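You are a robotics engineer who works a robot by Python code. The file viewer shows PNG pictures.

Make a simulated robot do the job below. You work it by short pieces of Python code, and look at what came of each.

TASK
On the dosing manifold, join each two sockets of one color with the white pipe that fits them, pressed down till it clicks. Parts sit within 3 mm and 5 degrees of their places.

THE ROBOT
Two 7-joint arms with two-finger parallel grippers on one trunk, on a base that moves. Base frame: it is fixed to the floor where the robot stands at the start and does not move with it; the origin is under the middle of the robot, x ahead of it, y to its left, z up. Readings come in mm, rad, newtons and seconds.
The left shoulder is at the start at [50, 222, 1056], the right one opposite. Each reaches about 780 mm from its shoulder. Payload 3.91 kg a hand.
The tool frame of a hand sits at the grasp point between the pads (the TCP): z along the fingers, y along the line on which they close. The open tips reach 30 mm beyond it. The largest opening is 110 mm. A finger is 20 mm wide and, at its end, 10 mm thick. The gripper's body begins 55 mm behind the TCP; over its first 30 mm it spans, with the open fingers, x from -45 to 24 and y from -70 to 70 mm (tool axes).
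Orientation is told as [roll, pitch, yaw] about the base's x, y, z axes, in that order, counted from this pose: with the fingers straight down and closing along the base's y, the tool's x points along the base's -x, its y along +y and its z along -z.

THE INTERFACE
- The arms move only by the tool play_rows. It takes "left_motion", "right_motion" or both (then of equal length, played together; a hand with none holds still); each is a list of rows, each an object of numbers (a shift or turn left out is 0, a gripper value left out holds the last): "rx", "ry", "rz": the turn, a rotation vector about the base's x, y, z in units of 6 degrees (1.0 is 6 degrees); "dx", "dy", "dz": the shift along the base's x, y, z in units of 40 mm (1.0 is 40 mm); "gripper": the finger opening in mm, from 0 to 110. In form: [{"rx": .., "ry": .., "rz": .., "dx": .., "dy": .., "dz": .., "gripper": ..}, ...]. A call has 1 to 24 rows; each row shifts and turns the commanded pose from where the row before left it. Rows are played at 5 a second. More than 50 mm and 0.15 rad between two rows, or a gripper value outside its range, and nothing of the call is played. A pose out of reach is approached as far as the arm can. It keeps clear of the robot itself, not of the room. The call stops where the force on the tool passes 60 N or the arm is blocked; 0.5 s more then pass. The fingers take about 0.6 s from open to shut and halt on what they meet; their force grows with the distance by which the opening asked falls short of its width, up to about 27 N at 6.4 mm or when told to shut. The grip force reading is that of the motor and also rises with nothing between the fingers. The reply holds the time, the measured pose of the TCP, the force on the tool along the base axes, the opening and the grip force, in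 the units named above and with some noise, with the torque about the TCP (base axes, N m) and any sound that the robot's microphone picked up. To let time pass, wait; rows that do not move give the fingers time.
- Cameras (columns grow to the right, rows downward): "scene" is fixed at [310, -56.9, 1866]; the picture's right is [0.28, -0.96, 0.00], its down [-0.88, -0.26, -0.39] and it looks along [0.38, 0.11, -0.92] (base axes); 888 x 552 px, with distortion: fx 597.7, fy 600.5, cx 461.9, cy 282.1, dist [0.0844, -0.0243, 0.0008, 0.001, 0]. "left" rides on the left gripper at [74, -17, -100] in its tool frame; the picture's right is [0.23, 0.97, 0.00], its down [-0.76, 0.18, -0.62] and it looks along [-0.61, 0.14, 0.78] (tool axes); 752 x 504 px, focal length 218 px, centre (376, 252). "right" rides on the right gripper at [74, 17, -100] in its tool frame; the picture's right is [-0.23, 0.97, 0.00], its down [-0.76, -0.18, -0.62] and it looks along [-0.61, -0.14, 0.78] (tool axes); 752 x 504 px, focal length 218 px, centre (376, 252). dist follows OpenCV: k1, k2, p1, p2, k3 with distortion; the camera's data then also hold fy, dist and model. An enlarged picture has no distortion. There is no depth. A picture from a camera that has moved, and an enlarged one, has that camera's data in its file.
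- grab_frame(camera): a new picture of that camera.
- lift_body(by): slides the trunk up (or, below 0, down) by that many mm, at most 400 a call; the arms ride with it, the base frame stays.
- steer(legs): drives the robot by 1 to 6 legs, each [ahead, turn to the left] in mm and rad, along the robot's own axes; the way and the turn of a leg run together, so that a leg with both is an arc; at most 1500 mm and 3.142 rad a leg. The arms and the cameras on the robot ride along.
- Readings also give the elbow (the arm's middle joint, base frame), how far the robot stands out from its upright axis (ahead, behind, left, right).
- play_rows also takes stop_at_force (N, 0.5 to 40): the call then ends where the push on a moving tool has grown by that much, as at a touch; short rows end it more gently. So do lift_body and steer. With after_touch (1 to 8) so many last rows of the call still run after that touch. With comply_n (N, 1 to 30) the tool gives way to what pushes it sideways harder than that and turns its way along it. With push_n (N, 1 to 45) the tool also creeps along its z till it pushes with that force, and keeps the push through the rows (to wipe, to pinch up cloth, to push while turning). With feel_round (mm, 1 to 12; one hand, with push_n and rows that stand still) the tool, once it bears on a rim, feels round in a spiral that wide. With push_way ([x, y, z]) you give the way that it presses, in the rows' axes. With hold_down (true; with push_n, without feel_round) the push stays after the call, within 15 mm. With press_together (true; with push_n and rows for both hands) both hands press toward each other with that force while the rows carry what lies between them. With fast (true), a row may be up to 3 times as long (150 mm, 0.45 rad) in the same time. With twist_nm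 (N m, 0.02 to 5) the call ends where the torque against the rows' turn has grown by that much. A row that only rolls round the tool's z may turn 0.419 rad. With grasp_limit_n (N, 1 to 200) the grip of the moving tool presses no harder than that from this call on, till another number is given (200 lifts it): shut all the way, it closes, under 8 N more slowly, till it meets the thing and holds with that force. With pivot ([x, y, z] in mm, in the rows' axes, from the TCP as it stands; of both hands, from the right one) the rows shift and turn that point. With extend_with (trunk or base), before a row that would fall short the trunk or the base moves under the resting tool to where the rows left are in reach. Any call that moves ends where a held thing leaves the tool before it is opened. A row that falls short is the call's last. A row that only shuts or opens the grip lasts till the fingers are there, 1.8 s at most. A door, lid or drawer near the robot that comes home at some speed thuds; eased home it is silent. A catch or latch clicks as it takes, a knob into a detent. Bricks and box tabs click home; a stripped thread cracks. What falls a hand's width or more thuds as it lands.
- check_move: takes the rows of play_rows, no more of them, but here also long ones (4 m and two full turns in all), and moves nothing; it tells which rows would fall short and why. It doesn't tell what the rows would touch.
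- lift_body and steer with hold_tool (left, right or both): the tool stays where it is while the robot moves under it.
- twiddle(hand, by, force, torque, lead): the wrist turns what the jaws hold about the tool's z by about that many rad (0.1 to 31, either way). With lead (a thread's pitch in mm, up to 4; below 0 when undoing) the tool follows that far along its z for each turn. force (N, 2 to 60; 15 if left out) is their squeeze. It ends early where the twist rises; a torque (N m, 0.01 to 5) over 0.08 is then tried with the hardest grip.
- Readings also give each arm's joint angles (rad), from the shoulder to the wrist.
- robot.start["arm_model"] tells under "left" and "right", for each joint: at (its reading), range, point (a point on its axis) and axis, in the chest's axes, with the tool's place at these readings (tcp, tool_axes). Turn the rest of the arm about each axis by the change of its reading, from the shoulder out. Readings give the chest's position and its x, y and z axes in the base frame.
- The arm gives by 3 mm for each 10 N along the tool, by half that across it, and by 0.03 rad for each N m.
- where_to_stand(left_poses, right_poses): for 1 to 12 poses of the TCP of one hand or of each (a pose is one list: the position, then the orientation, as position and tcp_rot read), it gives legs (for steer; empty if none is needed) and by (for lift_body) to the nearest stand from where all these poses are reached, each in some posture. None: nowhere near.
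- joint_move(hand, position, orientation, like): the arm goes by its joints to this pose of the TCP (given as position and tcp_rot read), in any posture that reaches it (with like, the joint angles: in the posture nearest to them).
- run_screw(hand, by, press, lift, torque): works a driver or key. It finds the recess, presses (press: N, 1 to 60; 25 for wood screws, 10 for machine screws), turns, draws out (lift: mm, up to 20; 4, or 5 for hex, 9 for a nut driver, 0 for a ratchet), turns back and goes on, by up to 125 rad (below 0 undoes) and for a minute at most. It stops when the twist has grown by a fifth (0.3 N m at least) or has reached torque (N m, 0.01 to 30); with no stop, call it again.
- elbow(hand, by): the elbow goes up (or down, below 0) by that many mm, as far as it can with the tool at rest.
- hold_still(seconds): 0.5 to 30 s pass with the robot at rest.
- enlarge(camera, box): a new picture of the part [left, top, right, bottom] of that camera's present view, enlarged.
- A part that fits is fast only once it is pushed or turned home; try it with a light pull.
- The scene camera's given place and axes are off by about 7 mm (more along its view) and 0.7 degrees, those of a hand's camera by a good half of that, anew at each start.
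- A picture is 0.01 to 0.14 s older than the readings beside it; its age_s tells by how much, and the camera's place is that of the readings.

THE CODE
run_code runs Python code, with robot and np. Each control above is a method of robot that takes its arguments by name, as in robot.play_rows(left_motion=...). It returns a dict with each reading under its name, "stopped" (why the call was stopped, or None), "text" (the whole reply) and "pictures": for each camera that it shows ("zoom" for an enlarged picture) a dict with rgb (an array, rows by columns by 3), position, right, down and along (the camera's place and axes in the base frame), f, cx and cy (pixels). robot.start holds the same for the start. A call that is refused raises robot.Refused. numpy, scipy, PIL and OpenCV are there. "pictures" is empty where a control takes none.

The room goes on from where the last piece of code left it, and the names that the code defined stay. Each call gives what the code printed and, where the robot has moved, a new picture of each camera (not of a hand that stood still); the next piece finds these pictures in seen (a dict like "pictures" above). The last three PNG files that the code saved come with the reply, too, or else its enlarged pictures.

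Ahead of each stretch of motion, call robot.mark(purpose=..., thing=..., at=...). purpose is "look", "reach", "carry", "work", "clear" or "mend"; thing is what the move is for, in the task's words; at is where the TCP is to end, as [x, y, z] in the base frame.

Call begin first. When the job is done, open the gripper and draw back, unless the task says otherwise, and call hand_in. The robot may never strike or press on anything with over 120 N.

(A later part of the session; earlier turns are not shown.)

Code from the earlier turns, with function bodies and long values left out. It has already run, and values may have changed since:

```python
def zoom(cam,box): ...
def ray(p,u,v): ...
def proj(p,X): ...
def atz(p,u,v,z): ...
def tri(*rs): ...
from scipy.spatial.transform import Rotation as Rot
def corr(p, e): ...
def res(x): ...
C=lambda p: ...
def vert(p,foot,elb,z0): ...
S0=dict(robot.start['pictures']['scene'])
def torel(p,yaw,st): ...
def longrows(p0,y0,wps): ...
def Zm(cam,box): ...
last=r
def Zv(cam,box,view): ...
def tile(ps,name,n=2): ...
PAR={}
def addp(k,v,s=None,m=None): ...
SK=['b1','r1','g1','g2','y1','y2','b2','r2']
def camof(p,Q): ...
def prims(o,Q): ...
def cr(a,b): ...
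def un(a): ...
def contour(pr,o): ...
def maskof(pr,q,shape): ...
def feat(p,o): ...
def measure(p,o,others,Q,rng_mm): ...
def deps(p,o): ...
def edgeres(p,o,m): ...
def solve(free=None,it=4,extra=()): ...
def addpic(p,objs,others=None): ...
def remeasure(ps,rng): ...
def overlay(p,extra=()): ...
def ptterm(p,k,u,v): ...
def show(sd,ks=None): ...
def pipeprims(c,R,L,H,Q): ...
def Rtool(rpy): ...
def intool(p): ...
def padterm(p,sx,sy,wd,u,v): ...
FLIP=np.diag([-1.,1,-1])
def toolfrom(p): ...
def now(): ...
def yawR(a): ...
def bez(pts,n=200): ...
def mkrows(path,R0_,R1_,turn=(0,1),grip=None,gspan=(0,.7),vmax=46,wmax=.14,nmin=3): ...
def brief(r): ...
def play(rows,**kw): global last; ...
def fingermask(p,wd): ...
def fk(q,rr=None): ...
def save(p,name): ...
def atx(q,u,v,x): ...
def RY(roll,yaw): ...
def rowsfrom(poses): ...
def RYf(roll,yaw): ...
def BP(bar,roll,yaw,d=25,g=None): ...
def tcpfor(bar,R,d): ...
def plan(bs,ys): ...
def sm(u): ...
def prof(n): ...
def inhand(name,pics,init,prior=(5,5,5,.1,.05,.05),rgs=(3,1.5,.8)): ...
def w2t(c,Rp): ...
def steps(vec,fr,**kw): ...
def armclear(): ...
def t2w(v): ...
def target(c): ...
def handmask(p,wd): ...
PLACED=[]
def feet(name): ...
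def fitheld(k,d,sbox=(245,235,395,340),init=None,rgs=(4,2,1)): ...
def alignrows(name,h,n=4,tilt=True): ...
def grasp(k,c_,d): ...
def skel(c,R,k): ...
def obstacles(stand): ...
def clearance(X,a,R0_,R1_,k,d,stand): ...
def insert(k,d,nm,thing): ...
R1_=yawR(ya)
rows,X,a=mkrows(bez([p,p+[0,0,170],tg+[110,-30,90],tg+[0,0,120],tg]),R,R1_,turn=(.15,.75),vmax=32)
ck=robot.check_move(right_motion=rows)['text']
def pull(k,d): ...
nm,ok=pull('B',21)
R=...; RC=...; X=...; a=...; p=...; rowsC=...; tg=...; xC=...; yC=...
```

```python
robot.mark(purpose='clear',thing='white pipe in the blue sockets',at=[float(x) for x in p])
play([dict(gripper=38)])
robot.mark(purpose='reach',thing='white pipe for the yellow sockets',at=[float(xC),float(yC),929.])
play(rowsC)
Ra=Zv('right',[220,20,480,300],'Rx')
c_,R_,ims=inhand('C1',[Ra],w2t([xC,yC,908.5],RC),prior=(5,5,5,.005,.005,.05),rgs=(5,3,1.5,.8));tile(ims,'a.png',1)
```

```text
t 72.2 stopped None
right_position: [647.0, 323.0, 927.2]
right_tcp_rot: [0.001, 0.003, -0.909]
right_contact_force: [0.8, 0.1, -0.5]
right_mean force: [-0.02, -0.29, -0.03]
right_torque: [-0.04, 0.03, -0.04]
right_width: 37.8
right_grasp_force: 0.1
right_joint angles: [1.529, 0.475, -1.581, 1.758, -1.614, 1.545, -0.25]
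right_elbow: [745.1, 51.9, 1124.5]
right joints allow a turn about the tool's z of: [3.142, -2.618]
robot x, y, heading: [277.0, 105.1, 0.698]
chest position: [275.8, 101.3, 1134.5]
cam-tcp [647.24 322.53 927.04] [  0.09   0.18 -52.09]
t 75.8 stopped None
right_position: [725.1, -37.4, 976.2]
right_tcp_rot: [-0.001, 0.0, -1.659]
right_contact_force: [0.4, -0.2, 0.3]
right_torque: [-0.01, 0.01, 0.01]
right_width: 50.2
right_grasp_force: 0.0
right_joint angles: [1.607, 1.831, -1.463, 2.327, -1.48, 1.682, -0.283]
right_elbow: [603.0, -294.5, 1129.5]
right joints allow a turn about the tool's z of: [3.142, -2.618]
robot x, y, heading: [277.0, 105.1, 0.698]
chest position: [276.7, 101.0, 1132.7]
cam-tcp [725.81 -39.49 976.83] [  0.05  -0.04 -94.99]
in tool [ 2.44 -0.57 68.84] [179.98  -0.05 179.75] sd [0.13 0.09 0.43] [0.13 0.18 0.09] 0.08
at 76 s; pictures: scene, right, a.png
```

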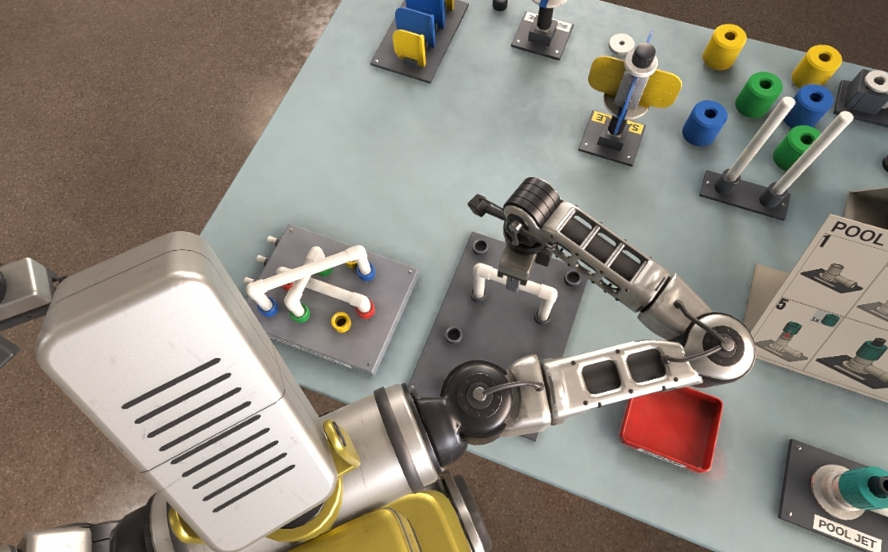

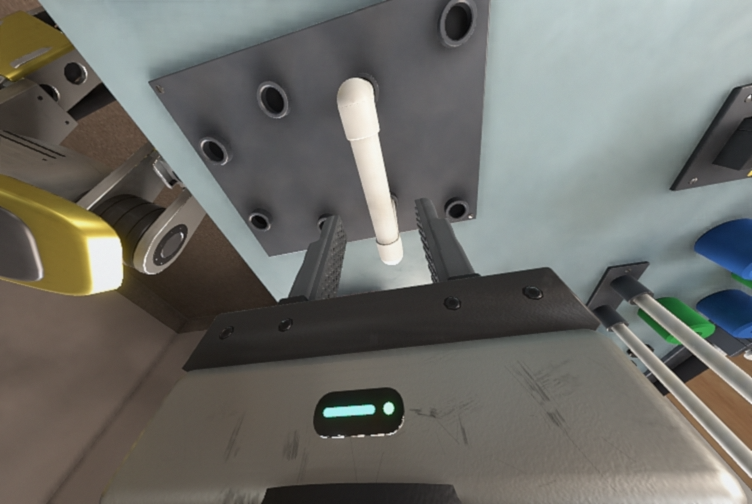

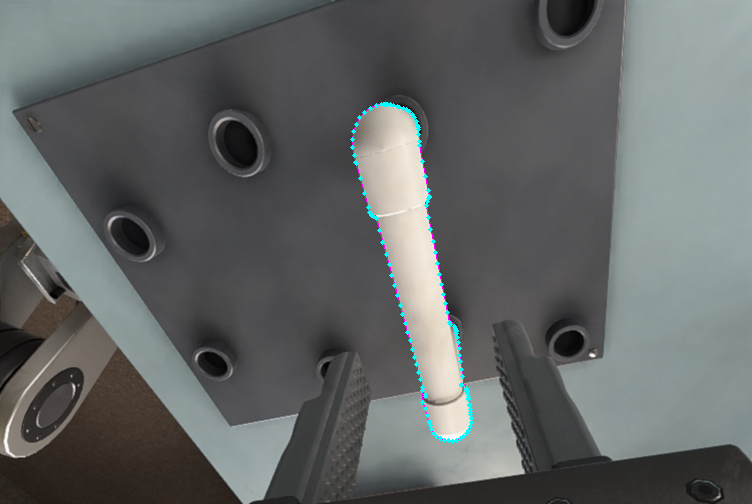

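```python
cC=grasp('C',c_,21)
m,ya=target('y');p,R=now();R1_=yawR(ya-180);t2=np.r_[m,831.3+120+21+14]-R1_.apply(FLIP@[cC[0],0,0])
pa=p+[0,0,24];pb=t2+[0,0,30]
path=np.r_[[p],bez([pa,pa+[0,0,90],[760,190,1050],pb+[20,5,110],pb+[0,3,70],pb]),[t2]]
rows,X,a=mkrows(path,R,R1_,turn=(.14,.7),vmax=26)
print(len(rows),np.c_[X,a*74].round());clearance(X,a,R,R1_,'C',21,'')
print(robot.check_move(right_motion=rows[:24])['text'])
```

```text
t 77.2 stopped None
right_position: [724.7, -33.7, 927.3]
right_tcp_rot: [-0.001, 0.0, -1.659]
right_contact_force: [0.6, 0.1, -1.1]
right_torque: [0.01, -0.01, 0.0]
right_width: 37.7
right_grasp_force: 0.0
right_joint angles: [1.504, 1.824, -1.576, 2.337, -1.609, 1.51, -0.267]
right_elbow: [604.0, -296.8, 1135.2]
right joints allow a turn about the tool's z of: [3.142, -2.618]
robot x, y, heading: [277.0, 105.1, 0.698]
chest position: [276.7, 100.9, 1132.7]
cam-tcp [725.09 -35.26 927.43] [  0.01  -0.11 -95.11]
in tool [-1.5   1.28 19.84] [180.06   0.07  -0.34] sd [0.12 0.11 0.56] [0.11 0.13 0.09] 0.1
t 77.8 stopped None
right_position: [726.1, -33.3, 927.7]
right_tcp_rot: [-0.001, 0.0, -1.659]
right_contact_force: [0.4, -0.1, 0.6]
right_torque: [-0.01, 0.03, 0.02]
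right_width: 18.9
right_grasp_force: 27.7
right_joint angles: [1.503, 1.822, -1.576, 2.334, -1.607, 1.51, -0.269]
right_elbow: [605.4, -294.2, 1134.9]
right joints allow a turn about the tool's z of: [3.142, -2.618]
robot x, y, heading: [277.0, 105.1, 0.698]
chest position: [276.7, 100.9, 1132.7]
cam-tcp [725.09 -34.79 926.86] [ -0.14  -0.01 -95.07]
in tool [-1.77  0.25 19.95] [179.89   0.12  -0.39] sd [0.11 0.16 0.59] [0.12 0.11 0.15] 0.06
20 [[ 725.  -35.  927.    0.]
 [ 725.  -35.  937.    0.]
 [ 725.  -34.  956.    0.]
 [ 726.  -24.  980.    0.]
 [ 728.   -6.  997.    4.]
 [ 729.   16. 1011.   11.]
 [ 730.   38. 1022.   19.]
 [ 729.   62. 1032.   26.]
 [ 728.   86. 1041.   33.]
 [ 726.  110. 1050.   40.]
 [ 723.  134. 1058.   48.]
 [ 718.  158. 1065.   55.]
 [ 713.  182. 1072.   62.]
 [ 705.  206. 1078.   69.]
 [ 696.  229. 1082.   74.]
 [ 683.  251. 1080.   74.]
 [ 670.  266. 1066.   74.]
 [ 663.  269. 1041.   74.]
 [ 662.  268. 1016.   74.]
 [ 662.  268.  996.   74.]
 [ 662.  268.  986.   74.]]
[(193, 189), (193, 189), (193, 189), (193, 189), (193, 188), (189, 184), (185, 180), (177, 174), (169, 166), (160, 159), (152, 152), (143, 145), (135, 139), (126, 134), (119, 129), (111, 124), (104, 121), (97, 118), (90, 115), (84, 114), (79, 112), (73, 111), (69, 111), (64, 111), (60, 108), (56, 105), (52, 105), (47, 107), (44, 109), (38, 108), (35, 108), (29, 100), (24, 93), (18, 81), (15, 69), (15, 56), (14, 43), (14, 33), (14, 23), (14, 18), (14, 14)]
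every row is in reach
at 78 s; pictures: scene, right, a.png
```

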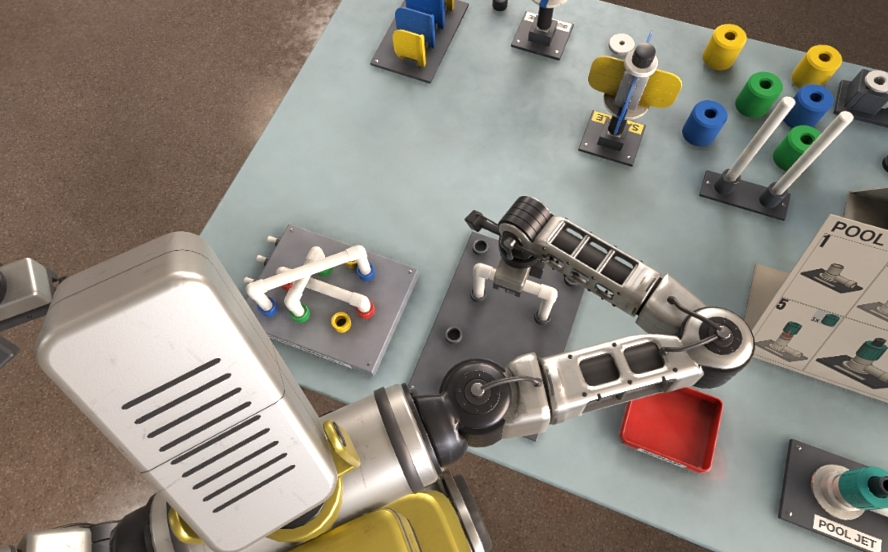

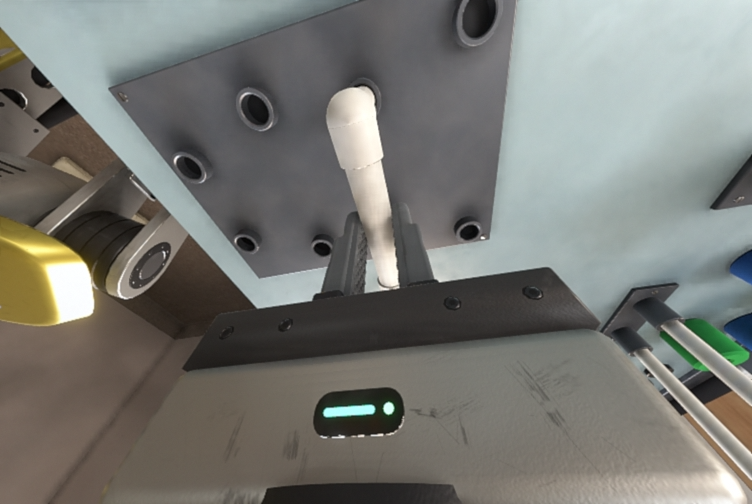

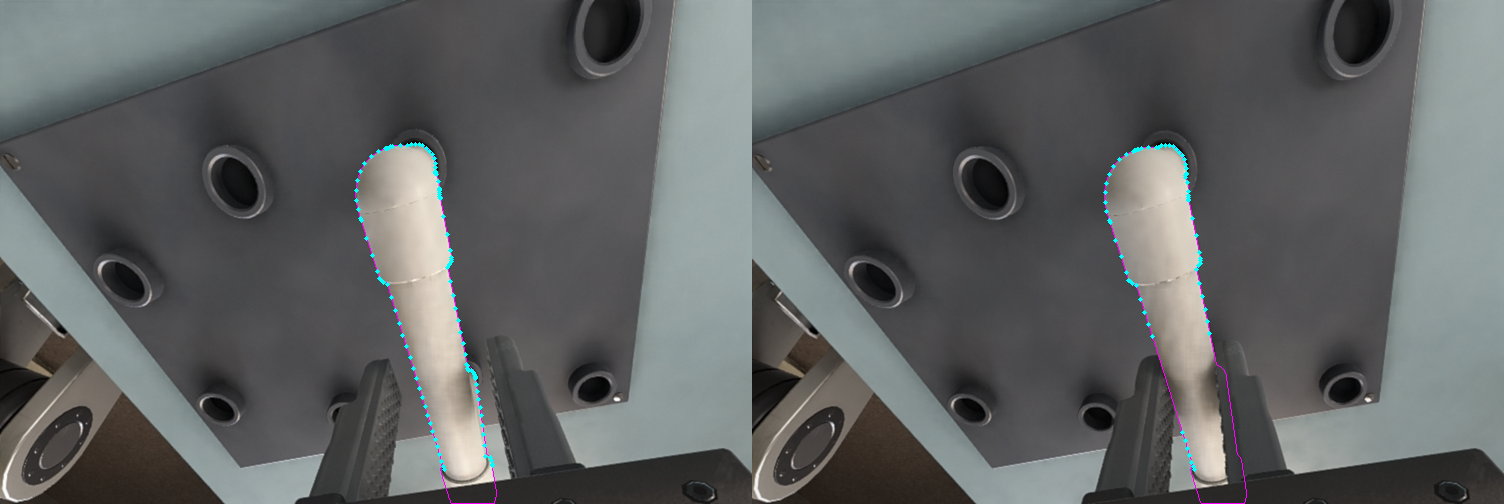

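```python
half=lambda r_:[{k:v/2 for k,v in r_.items()}]*2
rr=half(rows[0])+half(rows[1])+rows[2:]
ck=robot.check_move(right_motion=rr)['text'];print(ck)
if ck.startswith('every'):
    robot.mark(purpose='carry',thing='white pipe for the yellow sockets',at=[float(t2[0]),float(t2[1]),951.])
    play(rr);nm=fitheld('C',19.5,sbox=(260,215,410,340))
```

```text
every row is in reach
t 82.7 stopped None
right_position: [661.5, 271.8, 987.8]
right_tcp_rot: [0.0, -0.002, -2.943]
right_contact_force: [-0.3, 0.1, -0.8]
right_torque: [-0.01, 0.03, -0.01]
right_width: 18.9
right_grasp_force: 27.2
right_joint angles: [1.672, 0.651, -1.557, 1.904, -1.464, 1.614, 1.761]
right_elbow: [753.8, -4.1, 1161.0]
right joints allow a turn about the tool's z of: [1.222, -4.712]
robot x, y, heading: [277.0, 105.1, 0.698]
chest position: [276.4, 101.8, 1135.6]
cam-tcp [663.6  271.45 986.31] [  -0.02   -0.31 -168.68]
C23 0.17
qC23 [ 661.6   270.92  967.54    0.11   -0.07 -168.52] [0.11 0.1  0.2  0.06 0.07 0.06]
VR23 [-0.12  0.67 -0.31  0.04  0.06 -0.02] [0.23 0.28 0.2  0.05 0.04 0.04]
VL23 [-0.66  0.45  0.17 -0.01 -0.11 -0.01] [0.35 0.35 0.36 0.04 0.04 0.03]
 foot - y2 [ 1.12  3.2  16.15]
 foot - y1 [ 1.44  2.01 16.3 ]
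in tool [-1.96  0.14 18.78] [-179.88   -0.25  179.84]
at 83 s; pictures: scene, right, a.png
```

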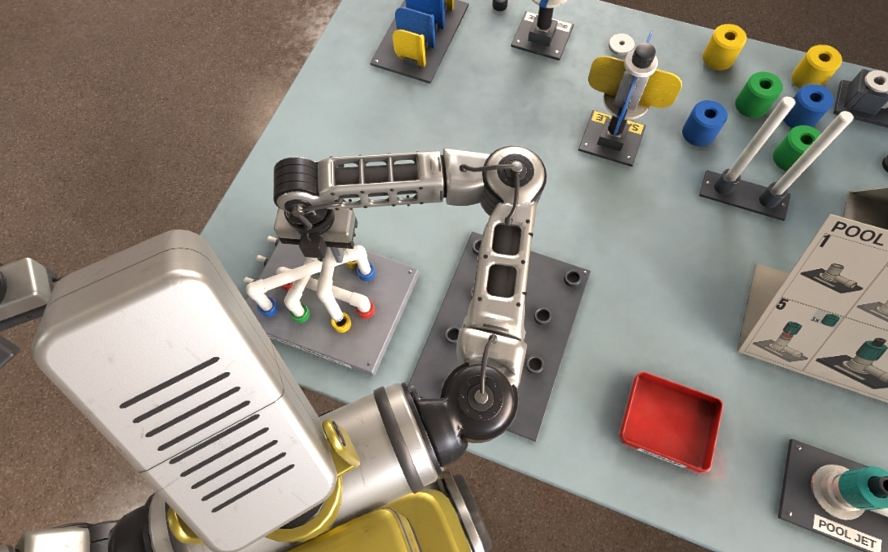

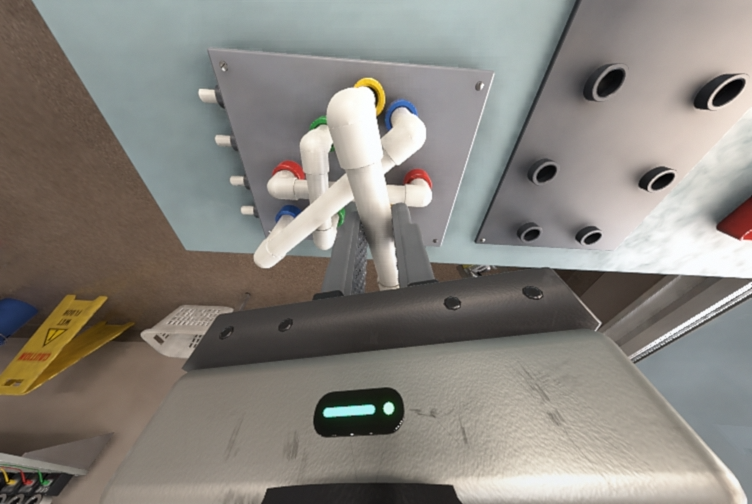

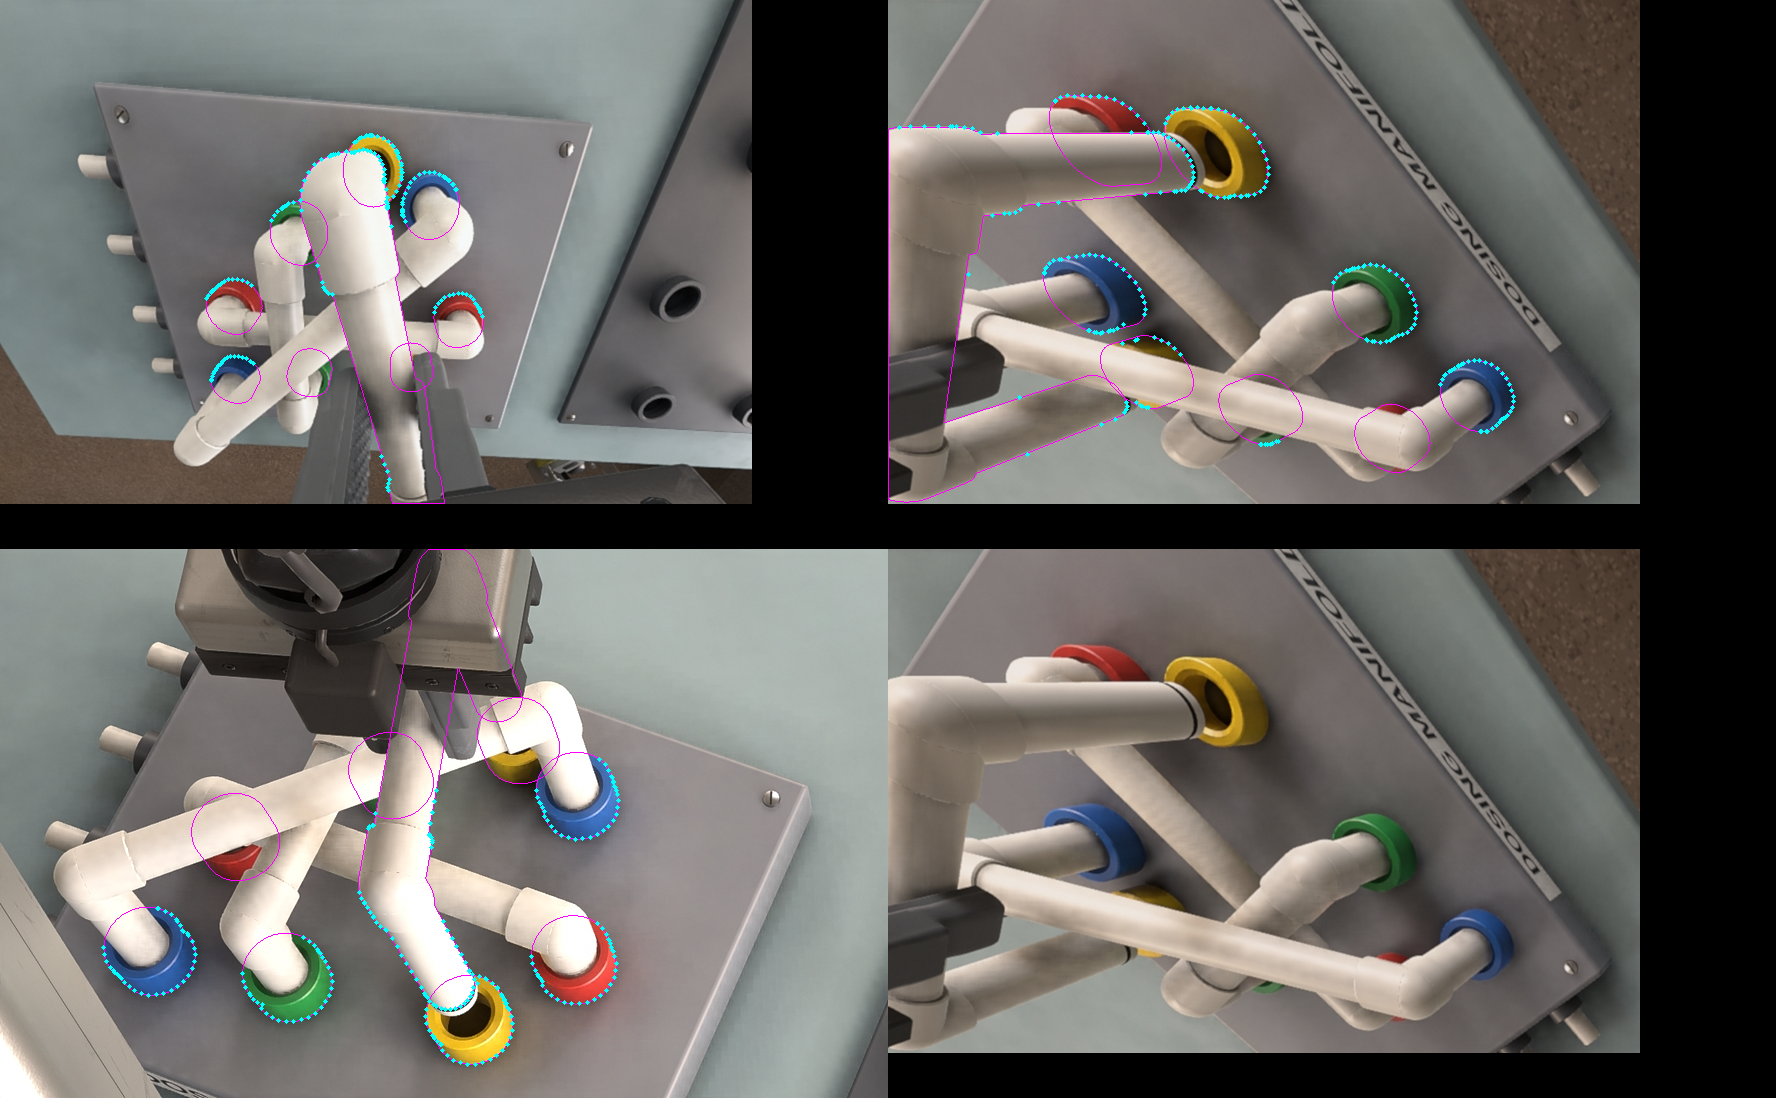

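```python
nm,ok=insert('C',19,nm,'white pipe in the yellow sockets');print(ok)
```

```text
shift [ -1.38  -2.91 -12.73] turn [ 0.12 -0.04 -0.55]
t 83.9 stopped None
right_position: [661.2, 270.6, 973.4]
right_tcp_rot: [0.001, -0.003, -2.962]
right_contact_force: [0.4, -0.3, -0.7]
right_torque: [0.0, -0.01, -0.01]
right_width: 18.9
right_grasp_force: 26.9
right_joint angles: [1.649, 0.658, -1.571, 1.923, -1.491, 1.593, 1.787]
right_elbow: [754.7, -5.6, 1156.0]
right joints allow a turn about the tool's z of: [1.222, -4.712]
robot x, y, heading: [277.0, 105.1, 0.698]
chest position: [276.4, 101.9, 1135.6]
cam-tcp [661.97 269.64 973.55] [  -0.     -0.19 -169.78]
C24 0.18
qC24 [ 659.87  268.78  955.05    0.15   -0.05 -169.52] [0.11 0.09 0.18 0.06 0.08 0.06]
VR24 [ 0.09  0.86 -0.5  -0.04  0.12 -0.06] [0.23 0.29 0.2  0.05 0.04 0.04]
VL24 [-0.75  0.46 -0.18 -0.04 -0.1   0.02] [0.35 0.36 0.36 0.04 0.04 0.03]
 foot - y2 [-0.35 -0.12  3.68]
 foot - y1 [-0.46  0.91  3.8 ]
in tool [-2.16  0.48 18.51] [-179.85   -0.14  179.74]
 foot - y2 [-0.35 -0.12  3.68]
 foot - y1 [-0.46  0.91  3.8 ]
t 86.6 stopped None
right_position: [660.8, 267.8, 949.1]
right_tcp_rot: [-0.004, 0.004, -2.959]
right_contact_force: [1.6, 1.9, 16.3]
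right_torque: [-0.05, 0.08, 0.08]
right_width: 18.9
right_grasp_force: 26.8
right_joint angles: [1.602, 0.665, -1.597, 1.934, -1.552, 1.553, 1.785]
right_elbow: [756.7, -6.4, 1143.3]
right joints allow a turn about the tool's z of: [1.222, -4.712]
robot x, y, heading: [277.0, 105.1, 0.698]
chest position: [275.6, 101.7, 1136.8]
heard: snap
cam-tcp [662.35 268.4  951.56] [  -0.16    0.07 -169.48]
C25 0.17
qC25 [ 660.5   267.45  930.76   -0.25   -0.07 -169.34] [0.11 0.08 0.19 0.1  0.12 0.07]
VR25 [ 0.44 -0.43  1.02  0.02  0.07 -0.04] [0.22 0.29 0.18 0.06 0.05 0.04]
VL25 [-1.36  0.09  0.7  -0.02 -0.06 -0.06] [0.36 0.39 0.39 0.05 0.04 0.04]
 foot - y2 [  0.03  -0.44 -20.64]
 foot - y1 [ -0.     0.18 -20.47]
in tool [-2.02  0.65 20.8 ] [179.91   0.14 179.86]
True
at 87 s; pictures: scene, right, a.png
```

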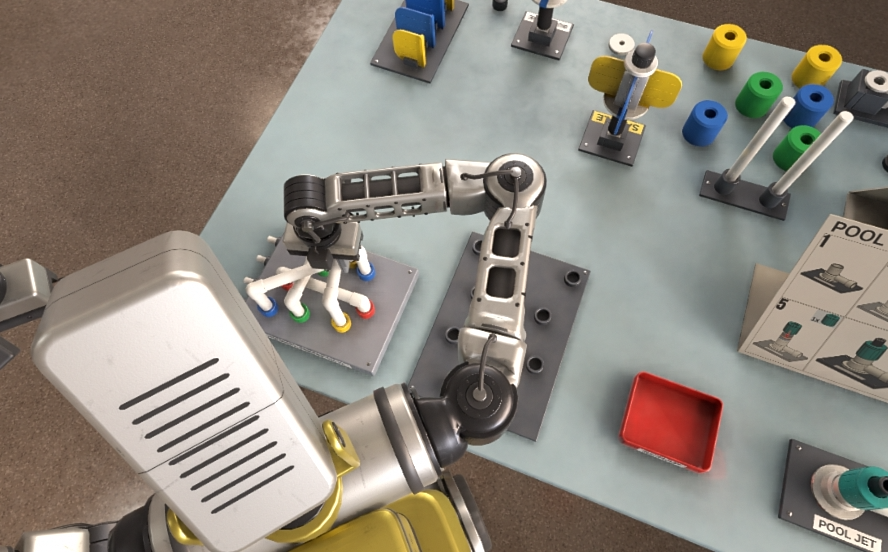

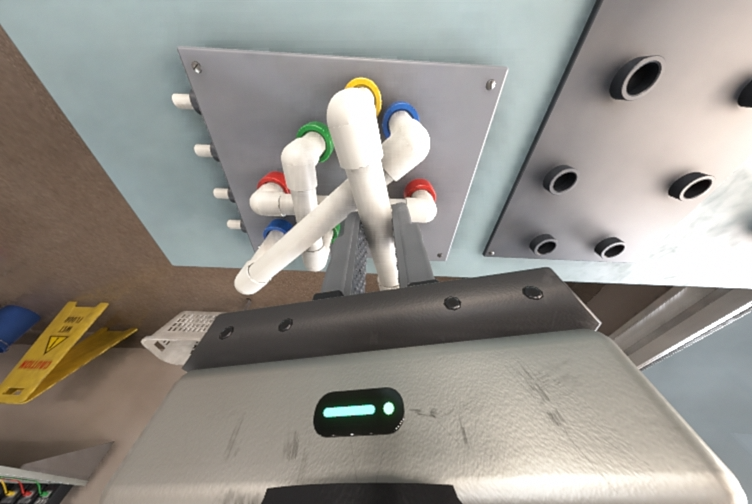

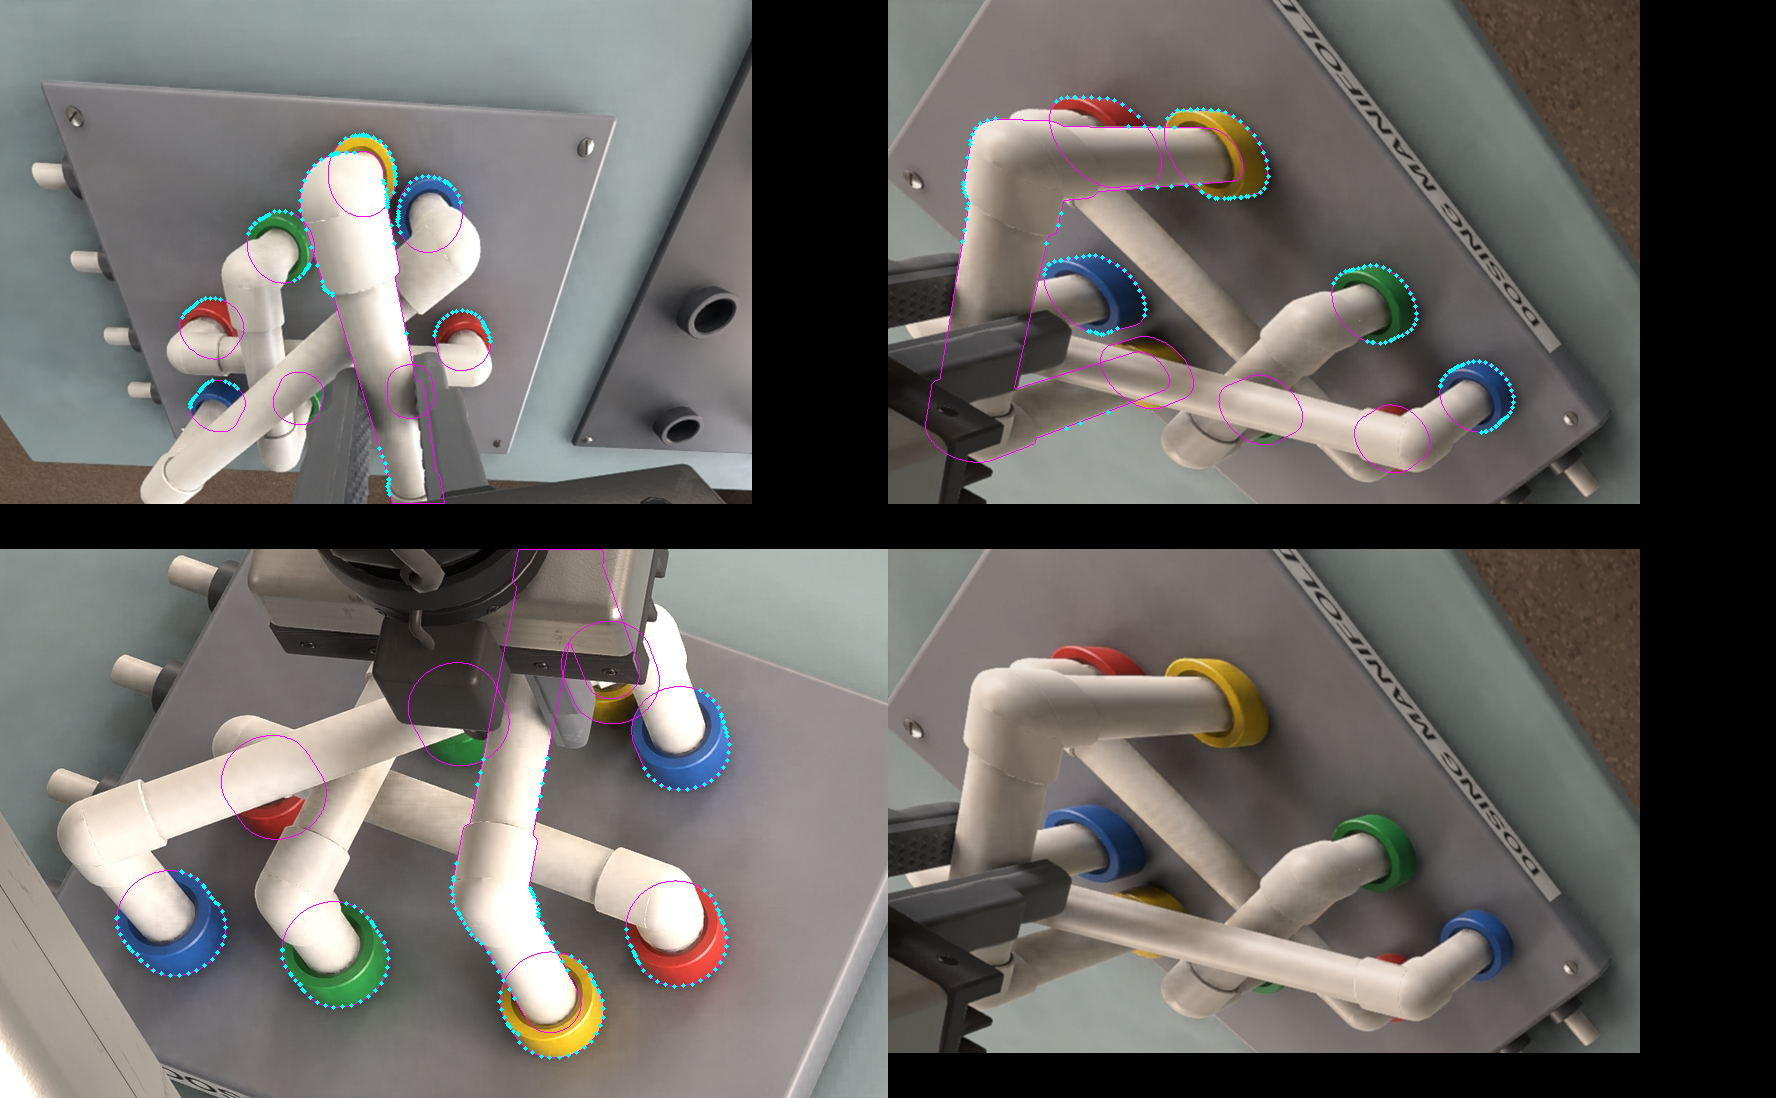

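```python
nm,ok=pull('C',20);print(ok)
if ok:
    PLACED.append(nm);p,R=now();tg=p+[10,-70,130]
    rows,X,a=mkrows(bez([p,p+[0,0,60],p+[0,0,110],tg]),R,R,vmax=35,grip=80,gspan=(.2,1))
    ck=robot.check_move(right_motion=rows)['text'];print(ck)
    if ck.startswith('every'):
        robot.mark(purpose='clear',thing='white pipe in the yellow sockets',at=[float(x) for x in tg])
        play([dict(gripper=40)]+rows)
        a_=Zv('right',[200,60,480,280],'R99');a_['occ']=fingermask(a_,80)
        b_=Zv('left',[115,40,305,185],'L99');b_['occ']=handmask(b_,80)
        c_=Zm('scene',[240,220,400,340]);c_['occ']=handmask(c_,80)
        fin=[]
        for n in PLACED: addp('q'+n[0]+'99',PAR['q'+n].copy(),[5,5,5,.05,.03,.03]);fin.append(n[0]+'99')
        for x in(a_,b_,c_): addpic(x,SK+fin,SK+fin);x['zmin']=834
        for rg in(2,1):
            remeasure([a_,b_,c_],rg);sd,cc=solve(free=['q'+n for n in fin]+['VR99','VL99'])
        show(sd)
        for n in fin: feet(n)
        tile([a_,b_,c_],'a.png')
        S9=robot.grab_frame(camera='scene')['pictures']['scene']
        save(np.clip(np.abs(S9['rgb'].astype(int)-S0['rgb'])*2,0,255).astype(np.uint8),'b.png')
```

```text
t 87.8 stopped None
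right_position: [661.5, 269.3, 949.5]
right_tcp_rot: [-0.002, 0.004, -2.959]
right_contact_force: [-1.7, 4.7, -4.1]
right_mean force: [-1.42, 4.07, -4.7]
right_torque: [0.13, -0.14, 0.05]
right_width: 18.9
right_grasp_force: 27.1
right_joint angles: [1.606, 0.663, -1.597, 1.936, -1.55, 1.555, 1.789]
right_elbow: [754.3, -3.6, 1144.9]
right joints allow a turn about the tool's z of: [1.222, -4.712]
robot x, y, heading: [277.0, 105.1, 0.698]
chest position: [277.7, 102.5, 1135.5]
cam-tcp [660.68 268.09 950.16] [  -0.05    0.12 -169.45]
C26 0.18
qC26 [ 660.27  268.08  930.77    0.15   -0.02 -169.4 ] [0.11 0.09 0.19 0.09 0.12 0.07]
VR26 [-0.45 -0.65 -0.9   0.04  0.01 -0.07] [0.23 0.29 0.18 0.06 0.05 0.04]
VL26 [-1.13  0.25  0.41  0.04 -0.1   0.01] [0.36 0.38 0.38 0.05 0.04 0.03]
 foot - y2 [  0.09  -0.67 -20.56]
 foot - y1 [  0.03   0.08 -20.52]
in tool [-0.44 -0.05 19.38] [-179.8     0.14  179.95]
 foot - y2 [  0.09  -0.67 -20.56]
 foot - y1 [  0.03   0.08 -20.52]
True
every row is in reach
t 90.5 stopped None
right_position: [671.7, 197.0, 1083.0]
right_tcp_rot: [-0.002, 0.004, -2.957]
right_contact_force: [0.3, 0.3, 0.7]
right_torque: [0.03, -0.01, 0.0]
right_width: 79.9
right_grasp_force: 0.0
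right_joint angles: [1.834, 0.862, -1.391, 2.025, -1.246, 1.827, 1.737]
right_elbow: [748.4, -69.9, 1192.8]
right joints allow a turn about the tool's z of: [1.222, -4.712]
robot x, y, heading: [277.0, 105.1, 0.698]
chest position: [277.6, 102.1, 1135.6]
cam-tcp [ 673.04  196.87 1082.68] [  -0.18    0.13 -169.27]
qD99 [640.56 302.26 855.91   0.05  -0.04 -94.69] [0.07 0.08 0.16 0.51 0.13 0.06]
qA99 [643.03 332.2  880.92  -0.12   0.11  -4.54] [0.09 0.07 0.17 0.21 0.18 0.07]
qB99 [647.24 321.79 905.53  -0.08   0.   -51.8 ] [0.08 0.09 0.17 0.16 0.1  0.04]
qC99 [ 660.29  268.19  930.64    0.05    0.05 -169.27] [0.11 0.07 0.15 0.11 0.1  0.06]
VR99 [-0.39  0.42 -0.41  0.03  0.    0.11] [0.29 0.33 0.21 0.05 0.04 0.04]
VL99 [-1.32  0.23  0.72  0.07 -0.11  0.01] [0.33 0.33 0.35 0.04 0.04 0.03]
 foot - r1 [  0.01   0.03 -20.46]
 foot - r2 [  0.14  -0.06 -20.34]
 foot - g1 [ -0.11  -0.15 -20.3 ]
 foot - g2 [ -0.13   0.18 -20.5 ]
 foot - b1 [ -0.09  -0.01 -20.79]
 foot - b2 [  0.13   0.04 -20.79]
 foot - y2 [  0.18  -0.2  -20.62]
 foot - y1 [  0.17   0.27 -20.73]
at 91 s; pictures: scene, right, a.png, b.png
```

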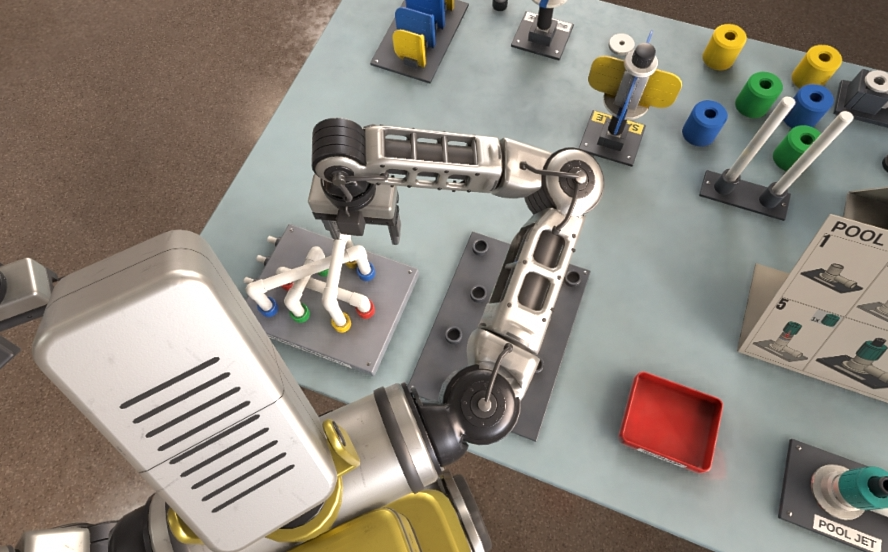

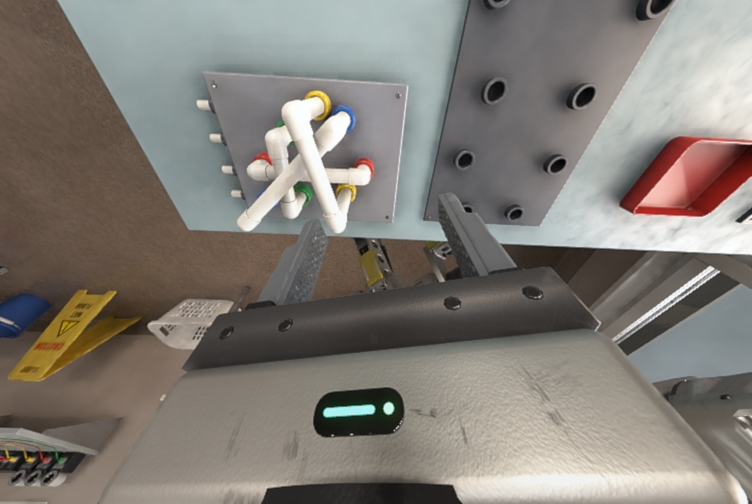

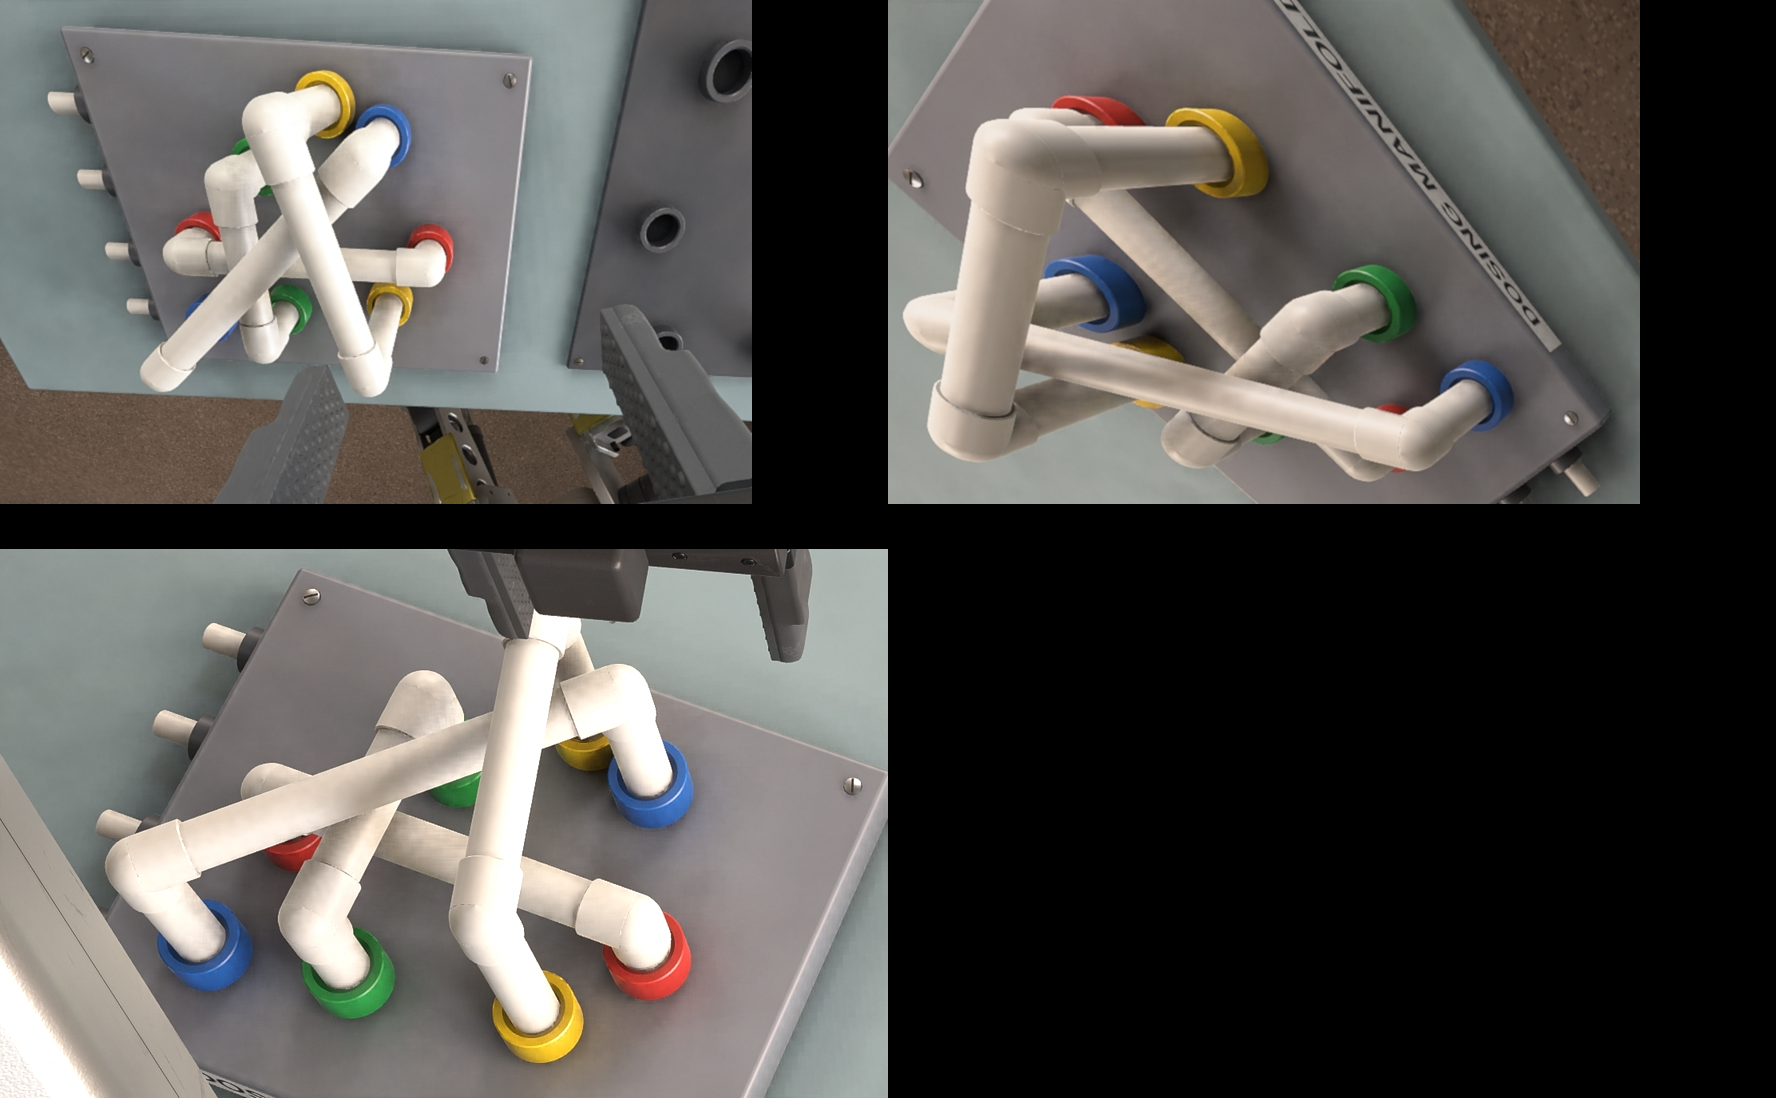

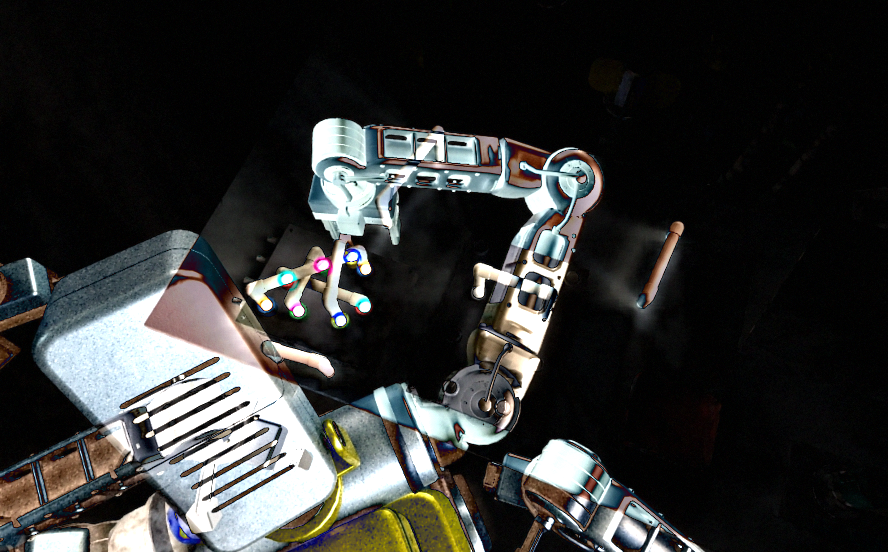

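Request:
hand_in()

```text
Handed in.
```

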